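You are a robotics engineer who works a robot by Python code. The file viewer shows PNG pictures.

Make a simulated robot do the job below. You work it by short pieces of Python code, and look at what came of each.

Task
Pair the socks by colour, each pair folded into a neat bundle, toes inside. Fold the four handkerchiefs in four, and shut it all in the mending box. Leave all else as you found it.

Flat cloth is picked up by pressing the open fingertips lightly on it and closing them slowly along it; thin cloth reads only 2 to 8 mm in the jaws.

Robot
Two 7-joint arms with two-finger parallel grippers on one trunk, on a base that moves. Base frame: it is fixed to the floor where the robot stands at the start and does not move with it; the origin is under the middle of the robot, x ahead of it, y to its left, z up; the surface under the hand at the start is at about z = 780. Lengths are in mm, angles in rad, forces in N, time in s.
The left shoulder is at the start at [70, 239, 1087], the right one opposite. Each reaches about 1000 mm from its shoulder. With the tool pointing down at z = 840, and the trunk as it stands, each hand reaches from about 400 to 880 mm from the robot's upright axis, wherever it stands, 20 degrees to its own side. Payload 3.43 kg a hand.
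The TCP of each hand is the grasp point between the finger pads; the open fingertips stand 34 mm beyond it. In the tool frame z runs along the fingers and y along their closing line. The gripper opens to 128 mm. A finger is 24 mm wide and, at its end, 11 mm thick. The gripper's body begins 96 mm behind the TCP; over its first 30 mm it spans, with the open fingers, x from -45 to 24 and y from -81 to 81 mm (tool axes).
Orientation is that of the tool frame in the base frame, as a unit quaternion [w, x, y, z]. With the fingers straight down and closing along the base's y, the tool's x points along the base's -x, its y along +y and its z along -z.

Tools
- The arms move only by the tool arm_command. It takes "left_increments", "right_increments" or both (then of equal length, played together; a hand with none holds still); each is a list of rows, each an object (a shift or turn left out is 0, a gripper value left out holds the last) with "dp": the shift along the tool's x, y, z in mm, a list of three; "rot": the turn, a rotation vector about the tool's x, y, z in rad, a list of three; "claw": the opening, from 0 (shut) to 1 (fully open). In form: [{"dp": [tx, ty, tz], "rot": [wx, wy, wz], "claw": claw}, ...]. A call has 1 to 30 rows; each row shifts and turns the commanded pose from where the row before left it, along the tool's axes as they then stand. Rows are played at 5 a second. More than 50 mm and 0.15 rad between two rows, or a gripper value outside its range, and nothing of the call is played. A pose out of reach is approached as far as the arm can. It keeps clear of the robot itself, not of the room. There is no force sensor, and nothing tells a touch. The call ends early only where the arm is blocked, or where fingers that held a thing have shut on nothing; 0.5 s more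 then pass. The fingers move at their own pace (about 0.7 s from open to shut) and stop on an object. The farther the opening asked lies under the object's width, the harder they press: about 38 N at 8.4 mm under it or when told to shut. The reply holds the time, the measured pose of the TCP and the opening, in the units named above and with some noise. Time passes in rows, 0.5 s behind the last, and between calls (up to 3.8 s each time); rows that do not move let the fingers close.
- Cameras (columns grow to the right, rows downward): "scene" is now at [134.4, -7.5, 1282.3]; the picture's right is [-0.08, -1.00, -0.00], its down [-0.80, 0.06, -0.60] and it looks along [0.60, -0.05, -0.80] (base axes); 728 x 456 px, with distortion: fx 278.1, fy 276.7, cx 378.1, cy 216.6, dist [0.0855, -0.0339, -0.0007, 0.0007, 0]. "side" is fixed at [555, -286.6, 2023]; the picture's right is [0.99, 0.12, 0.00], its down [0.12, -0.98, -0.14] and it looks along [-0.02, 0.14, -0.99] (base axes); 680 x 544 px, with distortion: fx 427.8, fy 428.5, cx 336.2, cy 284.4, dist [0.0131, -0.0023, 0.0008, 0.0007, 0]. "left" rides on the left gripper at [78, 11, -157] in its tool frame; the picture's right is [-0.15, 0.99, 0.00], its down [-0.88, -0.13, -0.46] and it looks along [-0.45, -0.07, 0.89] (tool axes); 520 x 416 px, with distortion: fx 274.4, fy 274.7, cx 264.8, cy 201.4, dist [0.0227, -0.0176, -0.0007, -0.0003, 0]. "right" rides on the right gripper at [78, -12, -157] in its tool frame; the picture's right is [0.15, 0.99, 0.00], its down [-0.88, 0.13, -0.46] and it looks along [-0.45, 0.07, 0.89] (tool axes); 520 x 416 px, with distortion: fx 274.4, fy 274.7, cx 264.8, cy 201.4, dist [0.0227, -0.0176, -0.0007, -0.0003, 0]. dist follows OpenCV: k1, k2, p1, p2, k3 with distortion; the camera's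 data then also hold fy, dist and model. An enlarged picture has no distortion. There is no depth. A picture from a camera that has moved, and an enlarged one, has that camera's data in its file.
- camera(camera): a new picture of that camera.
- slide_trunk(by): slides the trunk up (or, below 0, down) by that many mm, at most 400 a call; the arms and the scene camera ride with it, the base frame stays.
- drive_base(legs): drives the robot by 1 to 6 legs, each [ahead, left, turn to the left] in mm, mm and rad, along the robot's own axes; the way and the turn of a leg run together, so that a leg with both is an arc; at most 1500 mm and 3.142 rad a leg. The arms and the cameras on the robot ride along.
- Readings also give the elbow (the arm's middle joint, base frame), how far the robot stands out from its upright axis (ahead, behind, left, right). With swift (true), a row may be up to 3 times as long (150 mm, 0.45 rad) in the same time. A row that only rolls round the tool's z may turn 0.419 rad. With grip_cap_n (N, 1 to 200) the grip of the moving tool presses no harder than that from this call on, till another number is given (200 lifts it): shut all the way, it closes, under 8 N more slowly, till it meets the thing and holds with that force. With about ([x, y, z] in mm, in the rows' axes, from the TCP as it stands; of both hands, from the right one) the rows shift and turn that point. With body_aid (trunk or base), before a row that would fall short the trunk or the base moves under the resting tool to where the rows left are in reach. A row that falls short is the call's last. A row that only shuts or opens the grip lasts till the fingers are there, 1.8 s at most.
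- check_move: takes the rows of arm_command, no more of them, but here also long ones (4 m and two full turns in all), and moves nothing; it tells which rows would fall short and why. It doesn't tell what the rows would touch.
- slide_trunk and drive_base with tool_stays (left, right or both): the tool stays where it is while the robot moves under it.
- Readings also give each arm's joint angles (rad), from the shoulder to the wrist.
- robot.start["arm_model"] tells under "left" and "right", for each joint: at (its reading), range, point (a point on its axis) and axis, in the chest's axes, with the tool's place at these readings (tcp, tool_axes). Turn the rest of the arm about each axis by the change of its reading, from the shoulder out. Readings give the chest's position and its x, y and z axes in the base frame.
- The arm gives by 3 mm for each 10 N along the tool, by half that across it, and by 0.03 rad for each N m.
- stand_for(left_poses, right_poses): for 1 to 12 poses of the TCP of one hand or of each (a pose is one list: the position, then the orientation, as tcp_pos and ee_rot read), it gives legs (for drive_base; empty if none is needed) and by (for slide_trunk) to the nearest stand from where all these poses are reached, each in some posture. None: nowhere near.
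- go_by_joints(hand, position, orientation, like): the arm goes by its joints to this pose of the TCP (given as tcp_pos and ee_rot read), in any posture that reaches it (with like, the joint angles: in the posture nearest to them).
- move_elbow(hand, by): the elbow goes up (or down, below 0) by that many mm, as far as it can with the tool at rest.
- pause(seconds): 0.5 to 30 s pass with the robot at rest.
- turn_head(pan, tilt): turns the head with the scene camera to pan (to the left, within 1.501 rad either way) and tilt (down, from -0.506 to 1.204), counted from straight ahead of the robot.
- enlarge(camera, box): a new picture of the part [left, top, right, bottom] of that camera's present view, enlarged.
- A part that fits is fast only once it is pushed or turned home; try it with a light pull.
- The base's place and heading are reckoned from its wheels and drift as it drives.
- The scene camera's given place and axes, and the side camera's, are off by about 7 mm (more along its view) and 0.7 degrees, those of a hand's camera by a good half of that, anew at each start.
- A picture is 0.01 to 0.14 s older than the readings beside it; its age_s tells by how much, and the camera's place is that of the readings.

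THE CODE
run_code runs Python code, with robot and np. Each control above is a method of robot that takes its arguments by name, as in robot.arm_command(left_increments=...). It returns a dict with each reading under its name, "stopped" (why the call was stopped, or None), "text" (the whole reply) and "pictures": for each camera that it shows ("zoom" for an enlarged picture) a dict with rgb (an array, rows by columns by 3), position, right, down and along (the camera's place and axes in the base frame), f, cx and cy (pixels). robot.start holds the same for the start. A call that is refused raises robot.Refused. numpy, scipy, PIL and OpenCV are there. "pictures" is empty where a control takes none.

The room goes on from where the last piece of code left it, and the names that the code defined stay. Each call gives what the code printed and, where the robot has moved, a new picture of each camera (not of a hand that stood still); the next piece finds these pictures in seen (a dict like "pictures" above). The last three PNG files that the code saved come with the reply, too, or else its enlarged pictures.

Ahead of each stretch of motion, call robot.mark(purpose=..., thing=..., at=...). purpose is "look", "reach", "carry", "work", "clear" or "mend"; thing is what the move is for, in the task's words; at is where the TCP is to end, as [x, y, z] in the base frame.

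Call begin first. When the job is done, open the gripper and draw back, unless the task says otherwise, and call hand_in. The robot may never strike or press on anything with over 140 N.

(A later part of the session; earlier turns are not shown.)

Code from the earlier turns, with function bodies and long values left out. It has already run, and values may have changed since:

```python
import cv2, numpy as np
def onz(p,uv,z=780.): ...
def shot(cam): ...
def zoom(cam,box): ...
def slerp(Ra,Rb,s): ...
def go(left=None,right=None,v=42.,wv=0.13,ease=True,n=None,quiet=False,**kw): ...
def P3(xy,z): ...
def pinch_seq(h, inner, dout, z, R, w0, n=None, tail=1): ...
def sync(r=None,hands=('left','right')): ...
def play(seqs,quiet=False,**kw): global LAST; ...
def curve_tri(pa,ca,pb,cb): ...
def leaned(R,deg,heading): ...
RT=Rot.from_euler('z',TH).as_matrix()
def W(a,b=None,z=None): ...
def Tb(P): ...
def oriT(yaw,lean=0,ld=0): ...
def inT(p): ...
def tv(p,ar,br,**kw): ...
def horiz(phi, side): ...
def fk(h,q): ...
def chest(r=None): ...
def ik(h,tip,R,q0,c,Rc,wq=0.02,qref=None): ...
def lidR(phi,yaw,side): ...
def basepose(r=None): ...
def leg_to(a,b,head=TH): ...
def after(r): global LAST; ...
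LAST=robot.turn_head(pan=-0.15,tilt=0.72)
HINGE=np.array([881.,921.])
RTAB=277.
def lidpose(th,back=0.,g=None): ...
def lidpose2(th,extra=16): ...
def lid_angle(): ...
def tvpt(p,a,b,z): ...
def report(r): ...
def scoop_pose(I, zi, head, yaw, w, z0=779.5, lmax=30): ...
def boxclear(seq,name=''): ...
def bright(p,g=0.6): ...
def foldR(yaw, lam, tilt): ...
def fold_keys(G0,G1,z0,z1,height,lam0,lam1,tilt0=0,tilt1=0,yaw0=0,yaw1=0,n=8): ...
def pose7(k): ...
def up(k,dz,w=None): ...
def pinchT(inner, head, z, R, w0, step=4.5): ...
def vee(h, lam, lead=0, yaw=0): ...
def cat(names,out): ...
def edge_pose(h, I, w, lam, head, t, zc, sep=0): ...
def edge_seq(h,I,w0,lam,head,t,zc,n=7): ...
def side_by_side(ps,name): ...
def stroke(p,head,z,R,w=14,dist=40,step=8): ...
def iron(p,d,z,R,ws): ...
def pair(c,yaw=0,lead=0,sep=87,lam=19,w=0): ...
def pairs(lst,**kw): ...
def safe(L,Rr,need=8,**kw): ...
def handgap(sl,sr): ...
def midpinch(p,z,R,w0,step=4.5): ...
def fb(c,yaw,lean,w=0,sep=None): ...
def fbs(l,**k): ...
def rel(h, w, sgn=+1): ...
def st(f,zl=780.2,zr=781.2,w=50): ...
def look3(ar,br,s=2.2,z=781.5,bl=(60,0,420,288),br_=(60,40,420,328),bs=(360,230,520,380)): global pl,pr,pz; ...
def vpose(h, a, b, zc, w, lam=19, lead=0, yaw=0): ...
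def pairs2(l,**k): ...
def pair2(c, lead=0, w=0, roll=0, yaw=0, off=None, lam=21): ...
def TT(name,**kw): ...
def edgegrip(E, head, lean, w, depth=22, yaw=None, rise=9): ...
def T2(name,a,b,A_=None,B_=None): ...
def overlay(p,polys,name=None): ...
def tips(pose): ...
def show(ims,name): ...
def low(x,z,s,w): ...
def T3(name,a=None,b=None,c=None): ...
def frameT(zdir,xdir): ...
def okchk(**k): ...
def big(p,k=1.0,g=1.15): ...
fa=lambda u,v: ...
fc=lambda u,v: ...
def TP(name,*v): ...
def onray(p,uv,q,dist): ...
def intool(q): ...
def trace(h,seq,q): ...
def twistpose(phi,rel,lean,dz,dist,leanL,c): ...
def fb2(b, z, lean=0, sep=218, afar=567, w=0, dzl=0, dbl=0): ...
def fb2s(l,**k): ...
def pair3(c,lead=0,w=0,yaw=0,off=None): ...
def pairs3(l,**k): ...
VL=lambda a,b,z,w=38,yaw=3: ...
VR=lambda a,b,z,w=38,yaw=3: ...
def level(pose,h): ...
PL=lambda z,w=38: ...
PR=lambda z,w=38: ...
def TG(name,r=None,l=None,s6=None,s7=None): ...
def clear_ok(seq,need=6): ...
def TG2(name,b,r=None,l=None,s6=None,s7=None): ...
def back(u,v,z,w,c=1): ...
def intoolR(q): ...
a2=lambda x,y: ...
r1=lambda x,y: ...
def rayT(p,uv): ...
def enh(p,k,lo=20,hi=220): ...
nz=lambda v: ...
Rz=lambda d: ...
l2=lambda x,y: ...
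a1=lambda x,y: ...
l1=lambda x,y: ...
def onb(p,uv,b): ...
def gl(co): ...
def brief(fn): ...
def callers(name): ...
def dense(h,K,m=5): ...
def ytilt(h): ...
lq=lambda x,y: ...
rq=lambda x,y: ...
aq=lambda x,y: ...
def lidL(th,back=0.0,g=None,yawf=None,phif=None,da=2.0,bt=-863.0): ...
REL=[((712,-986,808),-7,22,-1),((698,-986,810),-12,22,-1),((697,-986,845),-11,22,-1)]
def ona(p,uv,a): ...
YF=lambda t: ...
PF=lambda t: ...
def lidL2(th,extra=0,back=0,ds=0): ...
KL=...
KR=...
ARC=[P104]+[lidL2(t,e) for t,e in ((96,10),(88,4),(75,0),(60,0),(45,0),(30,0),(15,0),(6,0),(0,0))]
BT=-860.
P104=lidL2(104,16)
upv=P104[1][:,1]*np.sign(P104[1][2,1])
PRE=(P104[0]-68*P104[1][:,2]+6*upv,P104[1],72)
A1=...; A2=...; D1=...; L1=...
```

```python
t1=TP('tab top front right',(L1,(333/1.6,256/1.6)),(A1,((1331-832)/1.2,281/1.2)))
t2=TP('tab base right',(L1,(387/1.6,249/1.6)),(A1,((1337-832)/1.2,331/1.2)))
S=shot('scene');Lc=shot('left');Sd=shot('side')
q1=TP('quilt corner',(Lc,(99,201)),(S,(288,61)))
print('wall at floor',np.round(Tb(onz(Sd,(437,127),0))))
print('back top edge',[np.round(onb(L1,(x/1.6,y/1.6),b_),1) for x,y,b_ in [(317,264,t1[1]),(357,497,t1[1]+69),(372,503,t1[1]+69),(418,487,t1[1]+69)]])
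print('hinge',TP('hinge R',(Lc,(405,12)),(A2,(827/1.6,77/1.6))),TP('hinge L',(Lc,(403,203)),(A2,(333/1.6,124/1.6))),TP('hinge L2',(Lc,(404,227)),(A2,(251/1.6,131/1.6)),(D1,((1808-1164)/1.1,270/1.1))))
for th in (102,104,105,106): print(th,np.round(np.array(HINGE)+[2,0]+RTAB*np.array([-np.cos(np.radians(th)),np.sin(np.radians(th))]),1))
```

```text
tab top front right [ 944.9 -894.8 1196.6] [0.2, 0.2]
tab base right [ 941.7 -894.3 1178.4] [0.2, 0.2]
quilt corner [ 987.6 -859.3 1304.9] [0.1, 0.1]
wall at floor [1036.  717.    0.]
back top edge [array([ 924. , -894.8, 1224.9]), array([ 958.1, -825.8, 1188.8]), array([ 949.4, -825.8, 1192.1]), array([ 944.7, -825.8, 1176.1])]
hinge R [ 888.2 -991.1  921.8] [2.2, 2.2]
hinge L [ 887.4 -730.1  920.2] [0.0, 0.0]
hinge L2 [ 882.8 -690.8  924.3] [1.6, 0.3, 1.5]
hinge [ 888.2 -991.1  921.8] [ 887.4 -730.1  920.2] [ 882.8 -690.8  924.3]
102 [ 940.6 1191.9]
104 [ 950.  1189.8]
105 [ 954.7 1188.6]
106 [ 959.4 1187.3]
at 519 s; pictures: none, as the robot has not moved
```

```python
def corr(th): return W(*[np.interp(th,(30,60,104),v) for v in ((0,0.5,2),(-1,-1,-1.5),(-2,-2.5,-4))])-W(0,0,0)
def LP(th,extra=0,up=0,ds=0,back=0):
    t,R,g=lidL2(th,extra,back,ds);u=R[:,1]*np.sign(R[2,1])
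    return (t+u*up/2+corr(th)+(W(1,0,1.5)-W(0,0,0))*np.interp(th,(20,80),(0,1)),R,g+up)
P103=LP(103,14,up=10)
# planar check of the play that the lid has between the fingers
def lidrange(p,err):
    t,R,g=p;Rt=RT.T@R;tT=Tb(t)+err;okk=[]
    for th in np.arange(-1,108,0.25):
        r=np.array([-np.cos(np.radians(th)),0,np.sin(np.radians(th))]);nn=np.array([np.sin(np.radians(th)),0,np.cos(np.radians(th))]);hit=False
        for sg in (-1,1):
            X,Y,Z=np.meshgrid([-12,12],sg*(g/2+np.array([0,5,11])),np.arange(0,-100,-1.));P=tT+np.c_[X.ravel(),Y.ravel(),Z.ravel()]@Rt.T-np.array([885,0,921])
            rr=P@r;hh=P@nn
            if np.any((rr<280)&(rr>0)&(hh>0)&(hh<10)): hit=True
        if not hit: okk.append(th)
    okk=np.array(okk);seg=np.split(okk,np.where(np.diff(okk)>0.3)[0]+1);return [(s_[0],s_[-1]) for s_ in seg]
ARC=[LP(97,10,up=4),LP(88,4),LP(75,0),LP(60,0,up=2),LP(45,0,up=2),LP(30,0,up=2),LP(15,0,up=2,ds=1),LP(6,0,up=2,ds=3),LP(0,0,up=2,ds=3),LP(0,0,up=2,ds=3,back=4)]
for th,p_ in zip((103,97,88,75,60,45,30,15,6,0,0),[P103]+ARC): print(th,np.round(Tb(p_[0])),round(p_[2]),lidrange(p_,-(Tb(W(0,0,0)+corr(th))-Tb(W(0,0,0)))))
if okchk(left=[P103]):
    robot.mark(purpose='reach',thing='mending box lid',at=list(map(float,P103[0])))
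    go(left=[P103],n=6)
    L1=zoom('left',[140,100,400,310]);show([big(L1,1.6,1.2)],'b.png')
```

```text
103 [ 954. -865. 1158.] 72 [(np.float64(-1.0), np.float64(83.75)), (np.float64(100.5), np.float64(107.75))]
97 [ 929. -864. 1162.] 61 [(np.float64(-1.0), np.float64(80.5)), (np.float64(95.0), np.float64(99.75)), (np.float64(105.75), np.float64(107.75))]
88 [ 891. -863. 1166.] 47 [(np.float64(-1.0), np.float64(75.0)), (np.float64(87.0), np.float64(89.5)), (np.float64(96.75), np.float64(107.75))]
75 [ 837. -861. 1160.] 37 [(np.float64(-1.0), np.float64(65.5)), (np.float64(75.0), np.float64(76.5)), (np.float64(84.0), np.float64(107.75))]
60 [ 775. -859. 1139.] 34 [(np.float64(-1.0), np.float64(52.5)), (np.float64(60.0), np.float64(62.25)), (np.float64(69.5), np.float64(107.75))]
45 [ 722. -857. 1104.] 34 [(np.float64(-1.0), np.float64(39.5)), (np.float64(45.0), np.float64(48.75)), (np.float64(55.25), np.float64(107.75))]
30 [ 679. -855. 1054.] 34 [(np.float64(-1.0), np.float64(24.0)), (np.float64(30.0), np.float64(34.75)), (np.float64(39.75), np.float64(107.75))]
15 [ 642. -855.  993.] 34 [(np.float64(-1.0), np.float64(8.5)), (np.float64(15.0), np.float64(18.0)), (np.float64(24.5), np.float64(107.75))]
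6 [ 626. -858.  956.] 34 [(np.float64(-1.0), np.float64(0.0)), (np.float64(6.25), np.float64(8.75)), (np.float64(16.0), np.float64(107.75))]
0 [ 625. -859.  927.] 34 [(np.float64(0.25), np.float64(2.25)), (np.float64(10.5), np.float64(107.75))]
0 [ 622. -859.  924.] 34 [(np.float64(-0.75), np.float64(1.5)), (np.float64(9.75), np.float64(107.75))]
every row is in reach
t=520.3 | l T[ 952.9 -862.5 1163.7] err [-1.6  2.4  5.5] 0.1deg w=71.0 | r T[  503.7 -1253.2   975.3] err [-1.3  1.8  0.3] 0.4deg w=39.2
at 520 s; pictures: scene, left, side, b.png
```

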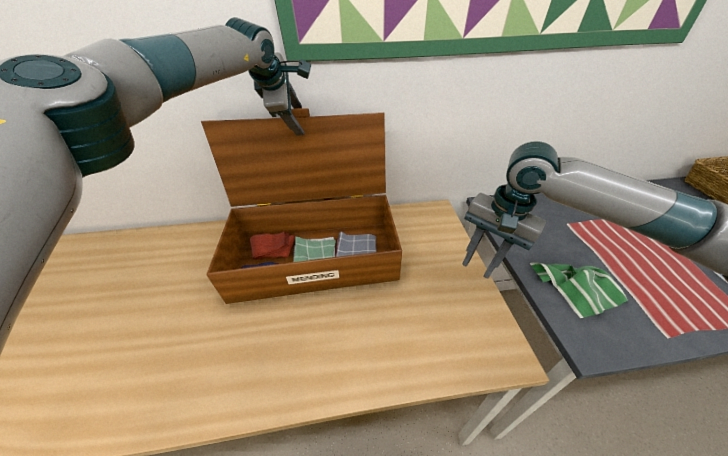

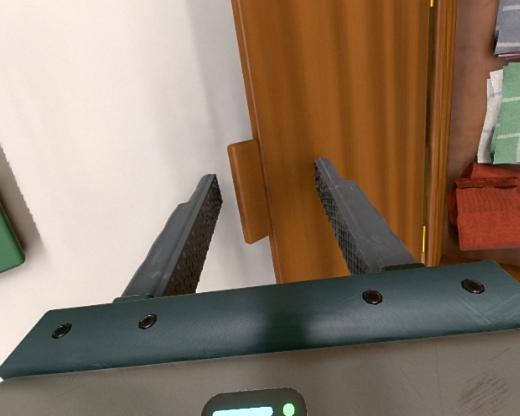

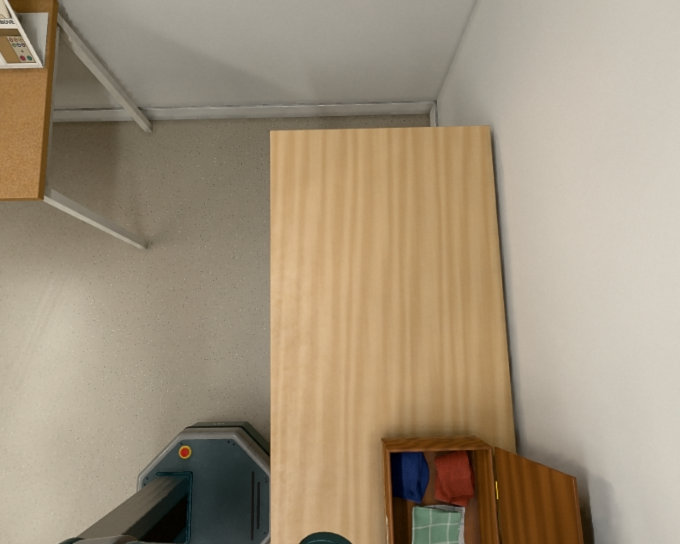

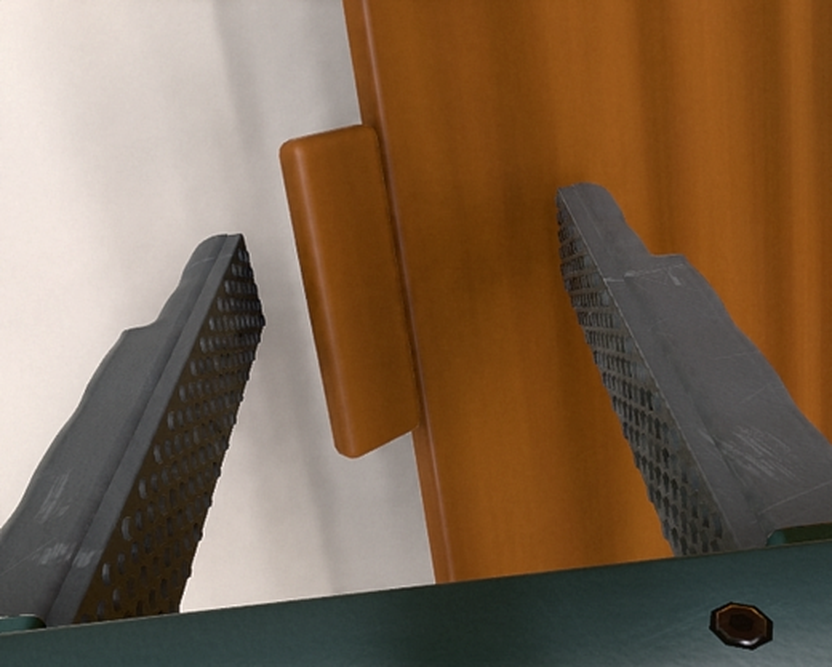

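```python
ths=[97,92,86,79,72,64,56,48,40,32,24,17,11,6]
ARC=[LP(t,np.interp(t,(75,88,97),(0,4,10)),up=np.interp(t,(45,60,75,88,97),(2,4,5,3,4)),ds=np.interp(t,(6,15,24,80,92),(3,1,0,0,-2))) for t in ths]
print([lidrange(p_,-(Tb(W(0,0,0)+corr(th))-Tb(W(0,0,0))))[1] for th,p_ in zip(ths[:5],ARC)])
if okchk(left=ARC):
    robot.mark(purpose='work',thing='mending box lid',at=list(map(float,ARC[-1][0])))
    go(left=ARC,n=26)
    print(LAST['left_joint angles'])
    L1=zoom('left',[140,80,400,290]);A1=zoom('scene',[190,180,420,320]);show([big(L1,1.5,1.2),big(A1,1.4)],'b.png')
```

```text
[(np.float64(95.5), np.float64(99.75)), (np.float64(91.0), np.float64(94.5)), (np.float64(85.5), np.float64(88.5)), (np.float64(78.75), np.float64(81.75)), (np.float64(72.0), np.float64(74.75))]
every row is in reach
t=525.9 | l T[ 625.5 -855.8  958.8] err [-0.8  2.1  2.7] 0.3deg w=34.2 | r T[  503.7 -1253.4   975.2] err [-1.3  1.6  0.2] 0.4deg w=39.2 
[1.696, 0.037, -2.332, 1.993, -2.375, 1.751, 0.845]
at 526 s; pictures: scene, left, side, b.png
```

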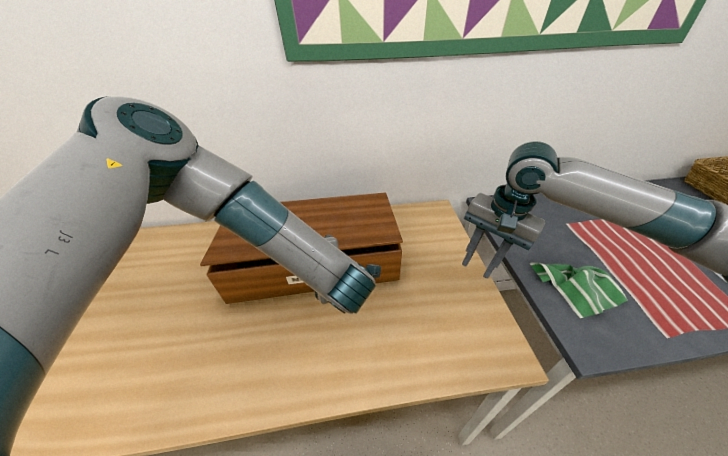

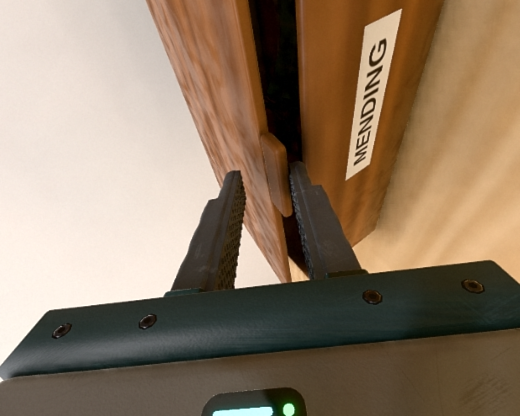

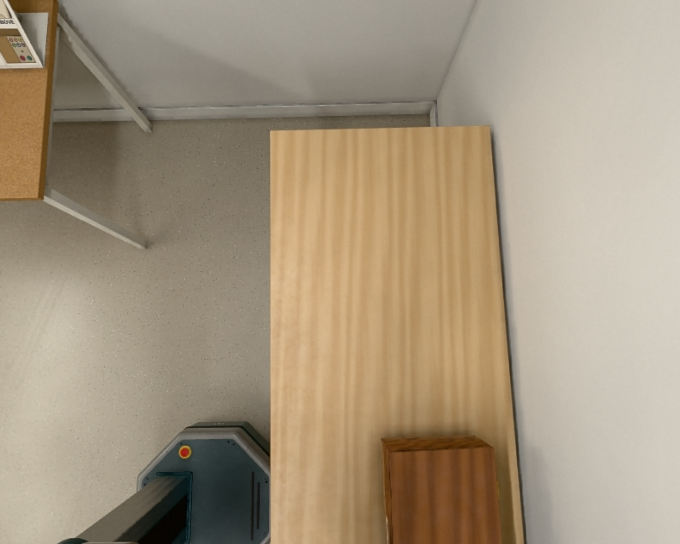

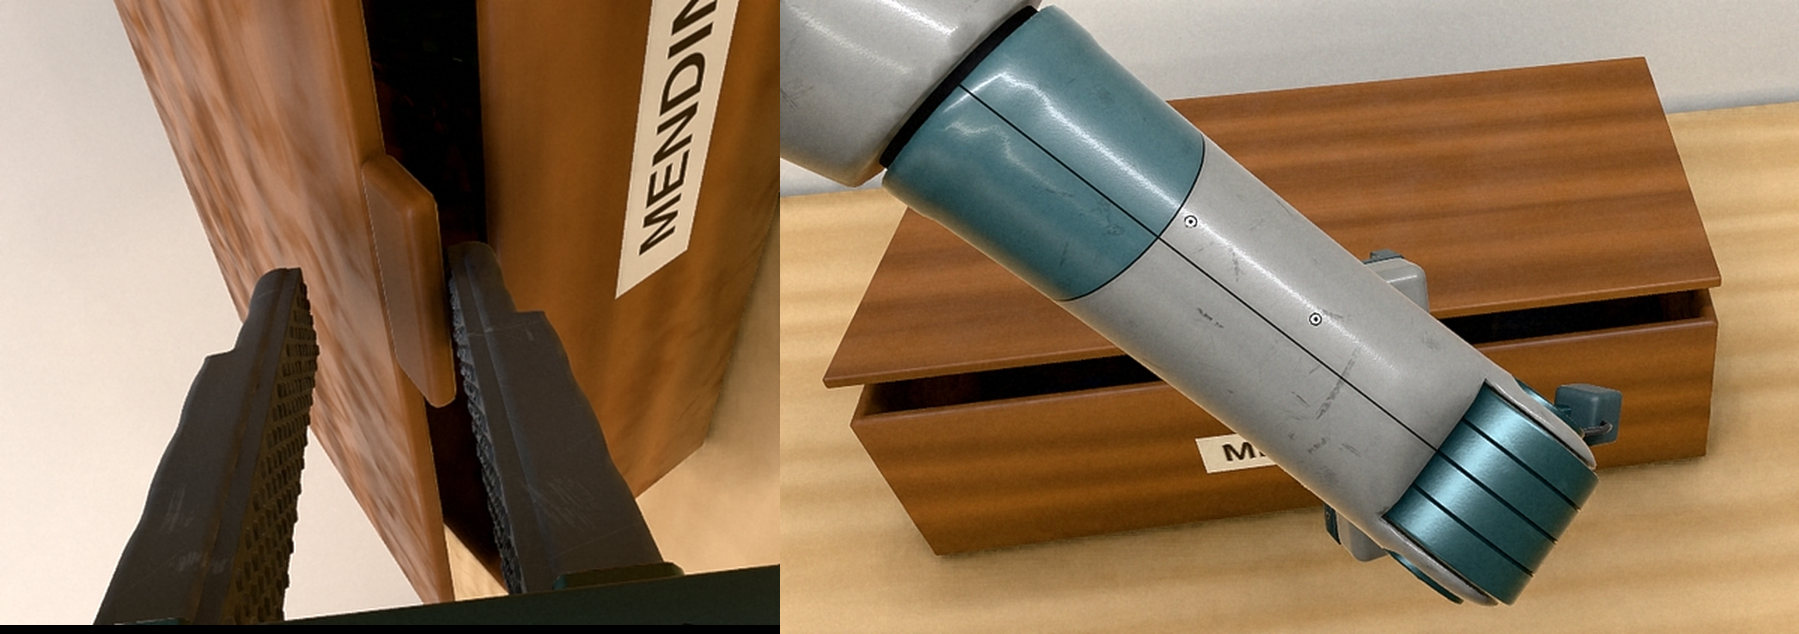

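```python
dz=W(0,0,-0.7)-W(0,0,0)
E=[(p_[0]+dz,p_[1],p_[2]) for p_ in (LP(2.5,0,up=2,ds=3),LP(0,0,up=3,ds=3,back=1.5),LP(0,0,up=5,ds=4,back=4))]
e_=E[-1];B1=(e_[0]-42*e_[1][:,2],e_[1],42)
Rr=lidL(0,yawf=lambda t:12,phif=lambda t:48)[1]
B2=(W(530,-850,1000),Rr,64)
print(lidrange(e_,np.array([-0.8,2,2.7])))
if okchk(left=E+[B1,B2]):
    robot.mark(purpose='work',thing='mending box lid',at=list(map(float,E[-1][0])))
    go(left=E,n=6)
    La=zoom('left',[140,80,400,290])
    robot.mark(purpose='clear',thing='mending box lid',at=list(map(float,B2[0])))
    go(left=[B1,B2],n=8)
    Lb=zoom('left',[100,0,520,330]);A1=zoom('scene',[190,180,420,320]);show([big(La,1.6,1.2),big(Lb,1.6,1.2)],'b.png');show([big(A1,1.8)],'a.png')
```

```text
[(np.float64(-0.75), np.float64(2.25)), (np.float64(10.25), np.float64(107.75))]
every row is in reach
t=527.7 | l T[ 621.1 -857.4  928.7] err [-1.3  2.3  3.6] 0.5deg w=37.2 | r T[  503.6 -1253.3   975.2] err [-1.4  1.7  0.2] 0.4deg w=39.2 
t=529.8 | l T[ 527.9 -848.6 1003. ] err [-2.1  1.4  3. ] 0.5deg w=62.2 | r T[  503.7 -1253.5   975.2] err [-1.3  1.5  0.2] 0.5deg w=39.2
at 530 s; pictures: scene, left, side, b.png, a.png
```

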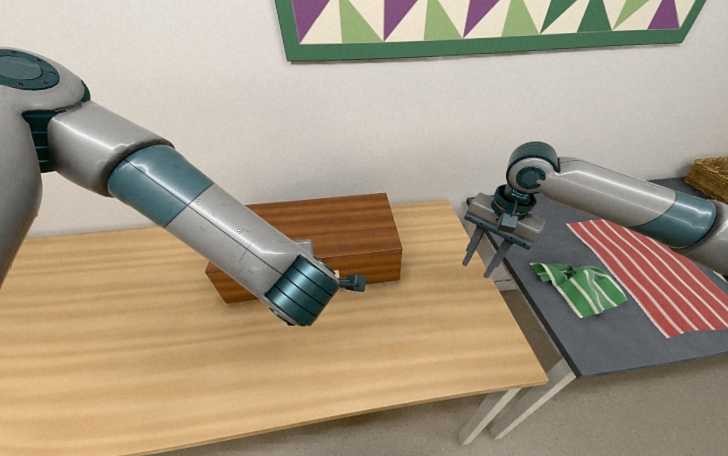

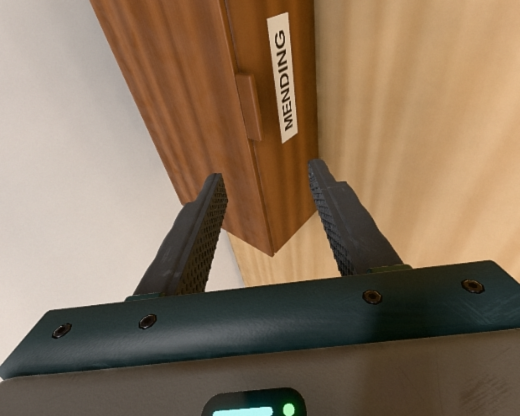

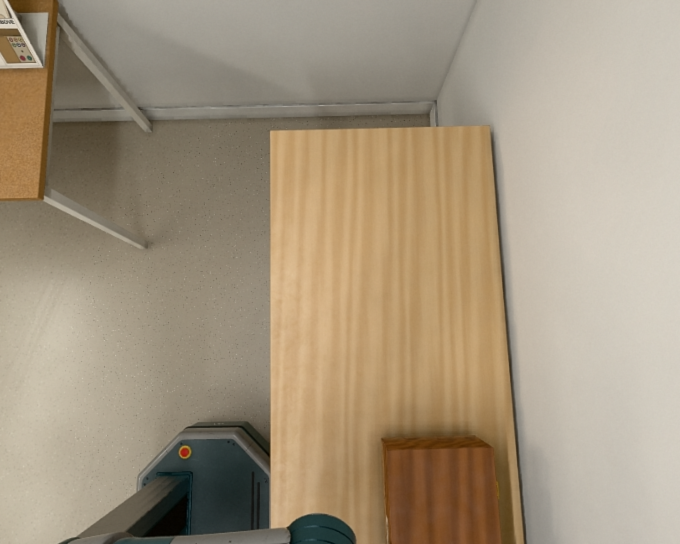

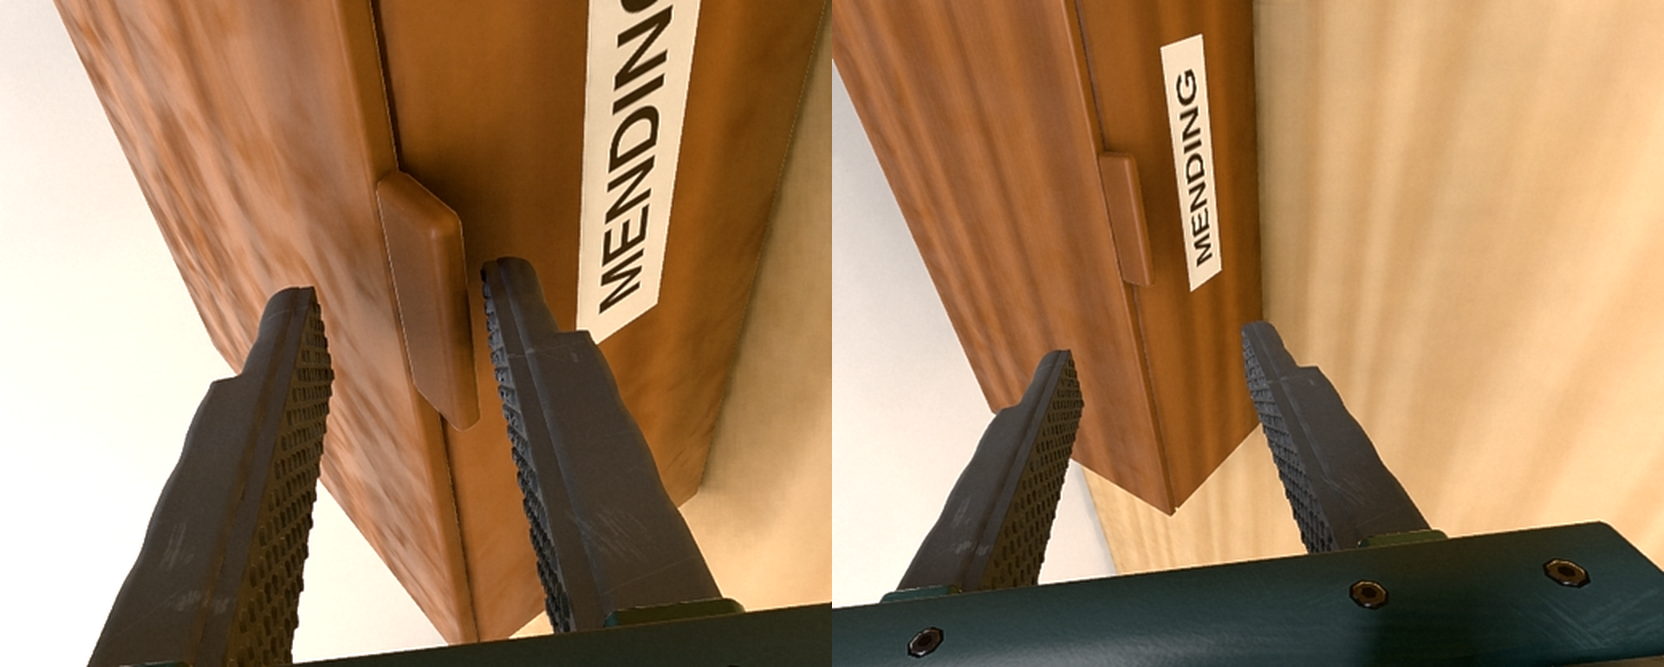

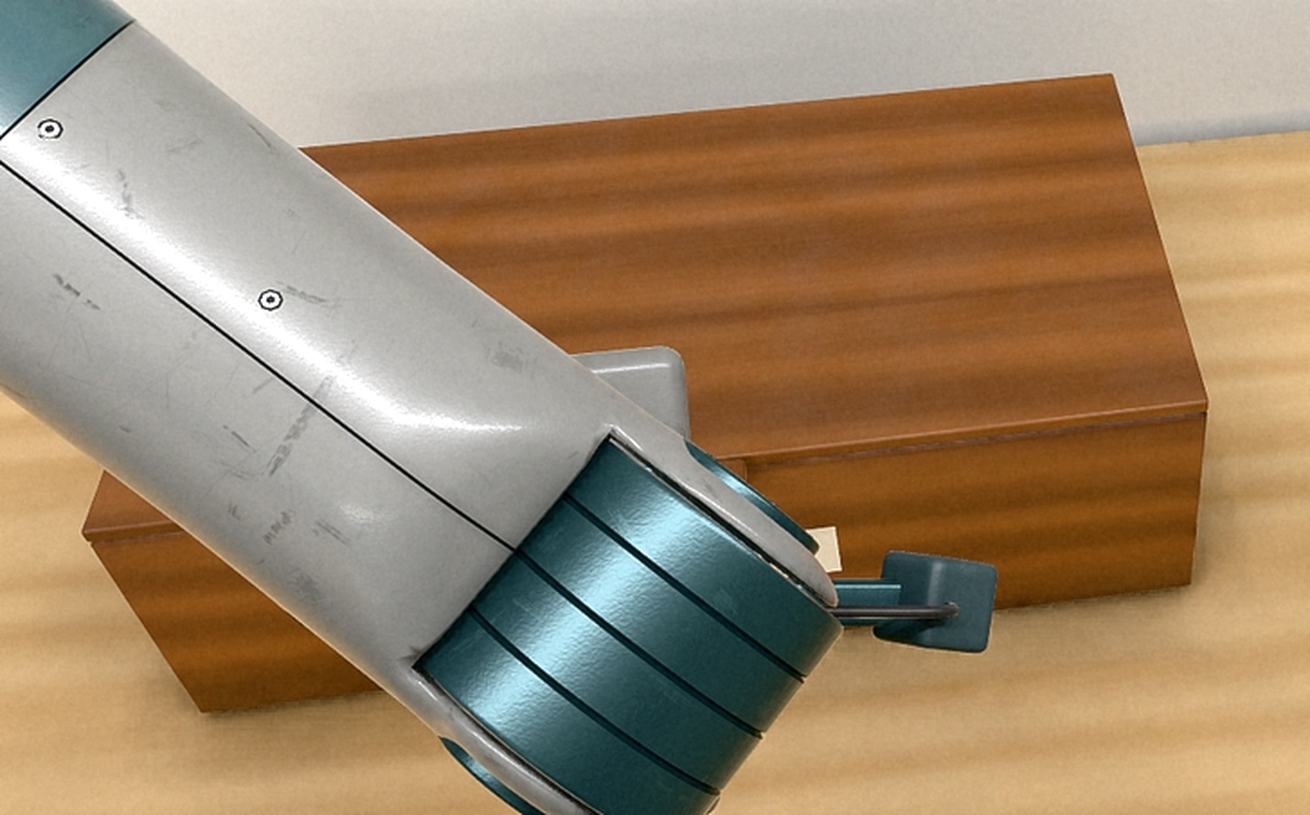

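```python
p0=robot.start['pictures'];Sd=shot('side');S=shot('scene')
show([big(p0['side'],1.3),big(Sd,1.3)],'a.png');show([big(p0['scene'],1.25),big(S,1.25)],'b.png')
```

```text
at 530 s; pictures: a.png, b.png
```

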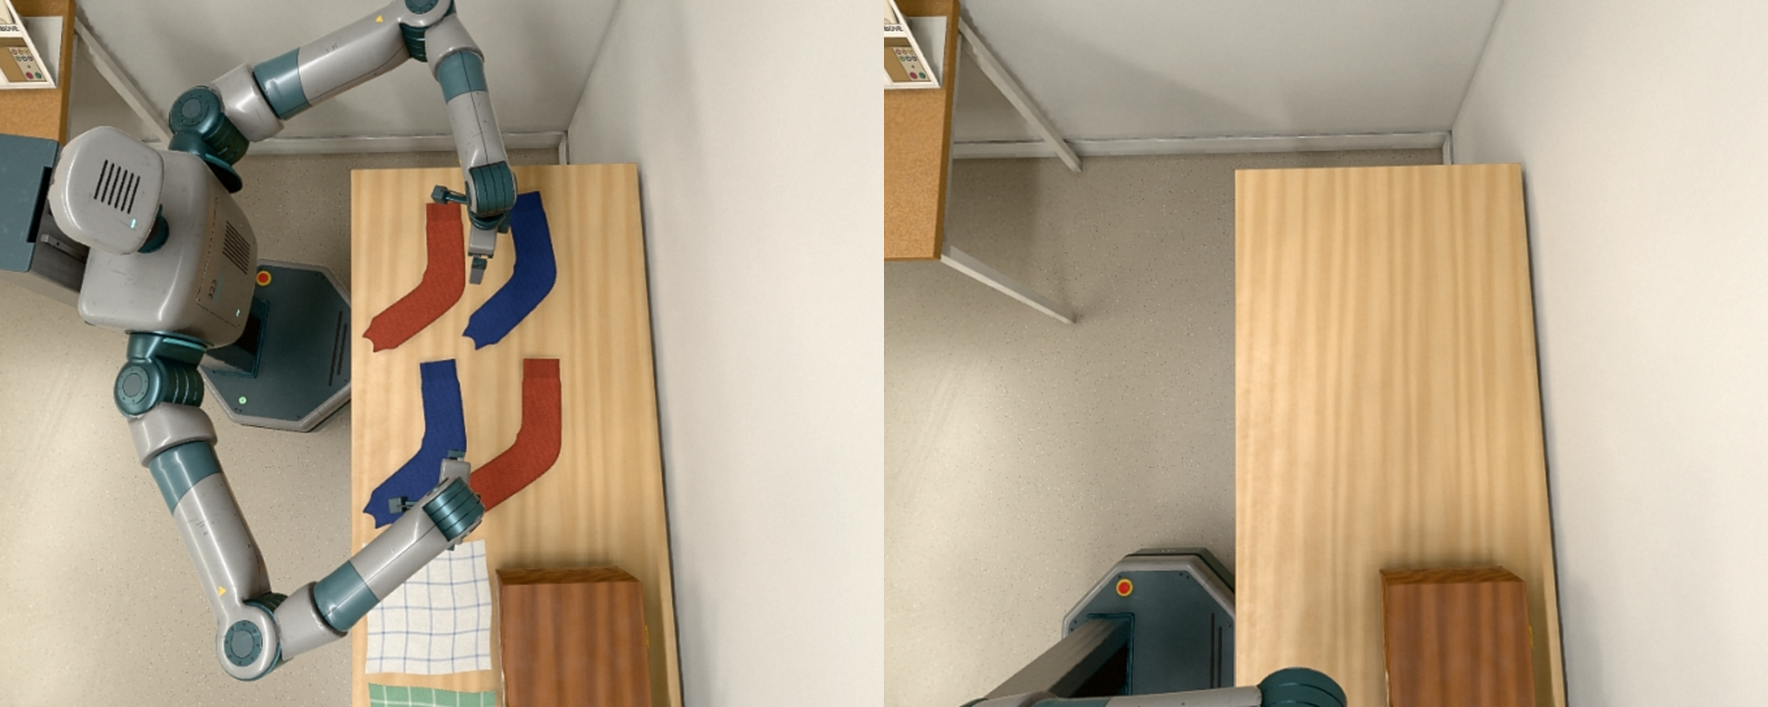

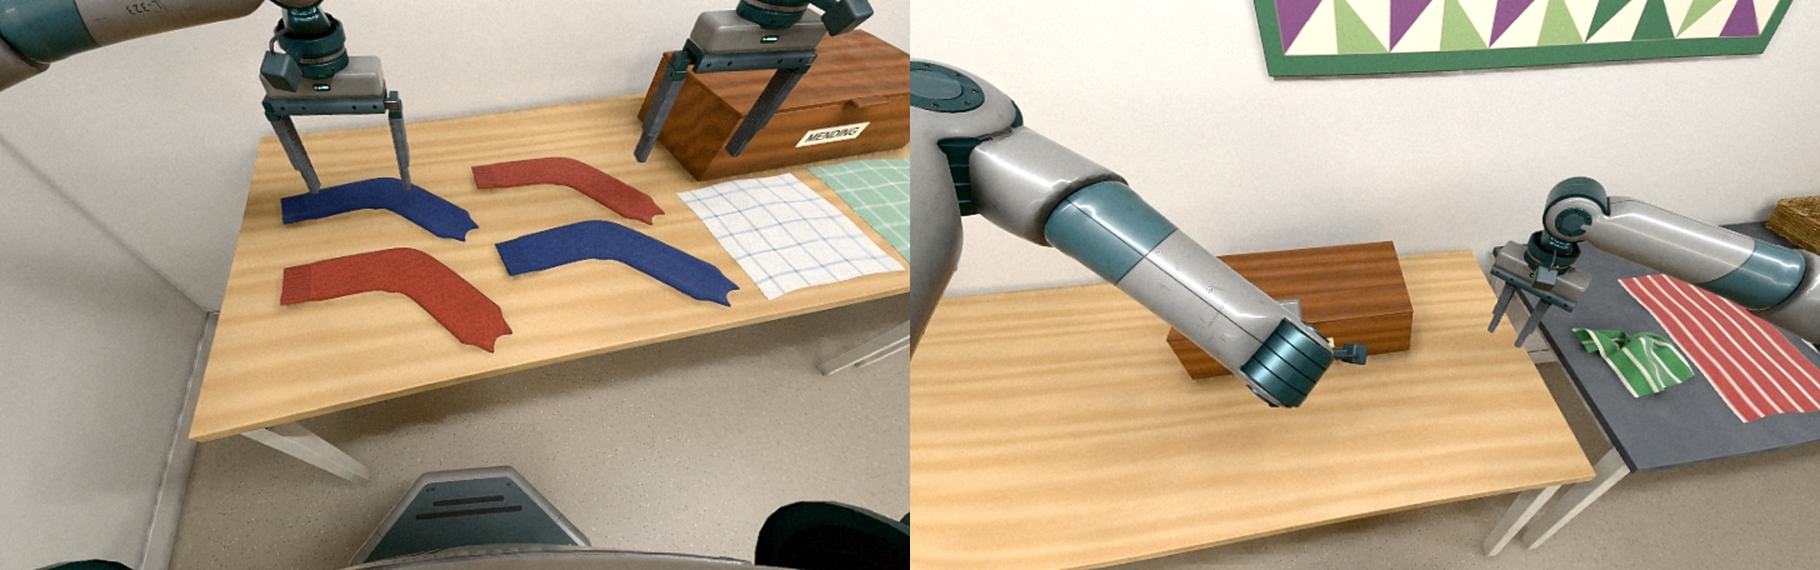

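Request:
hand_in()

```text
Handed in.
```

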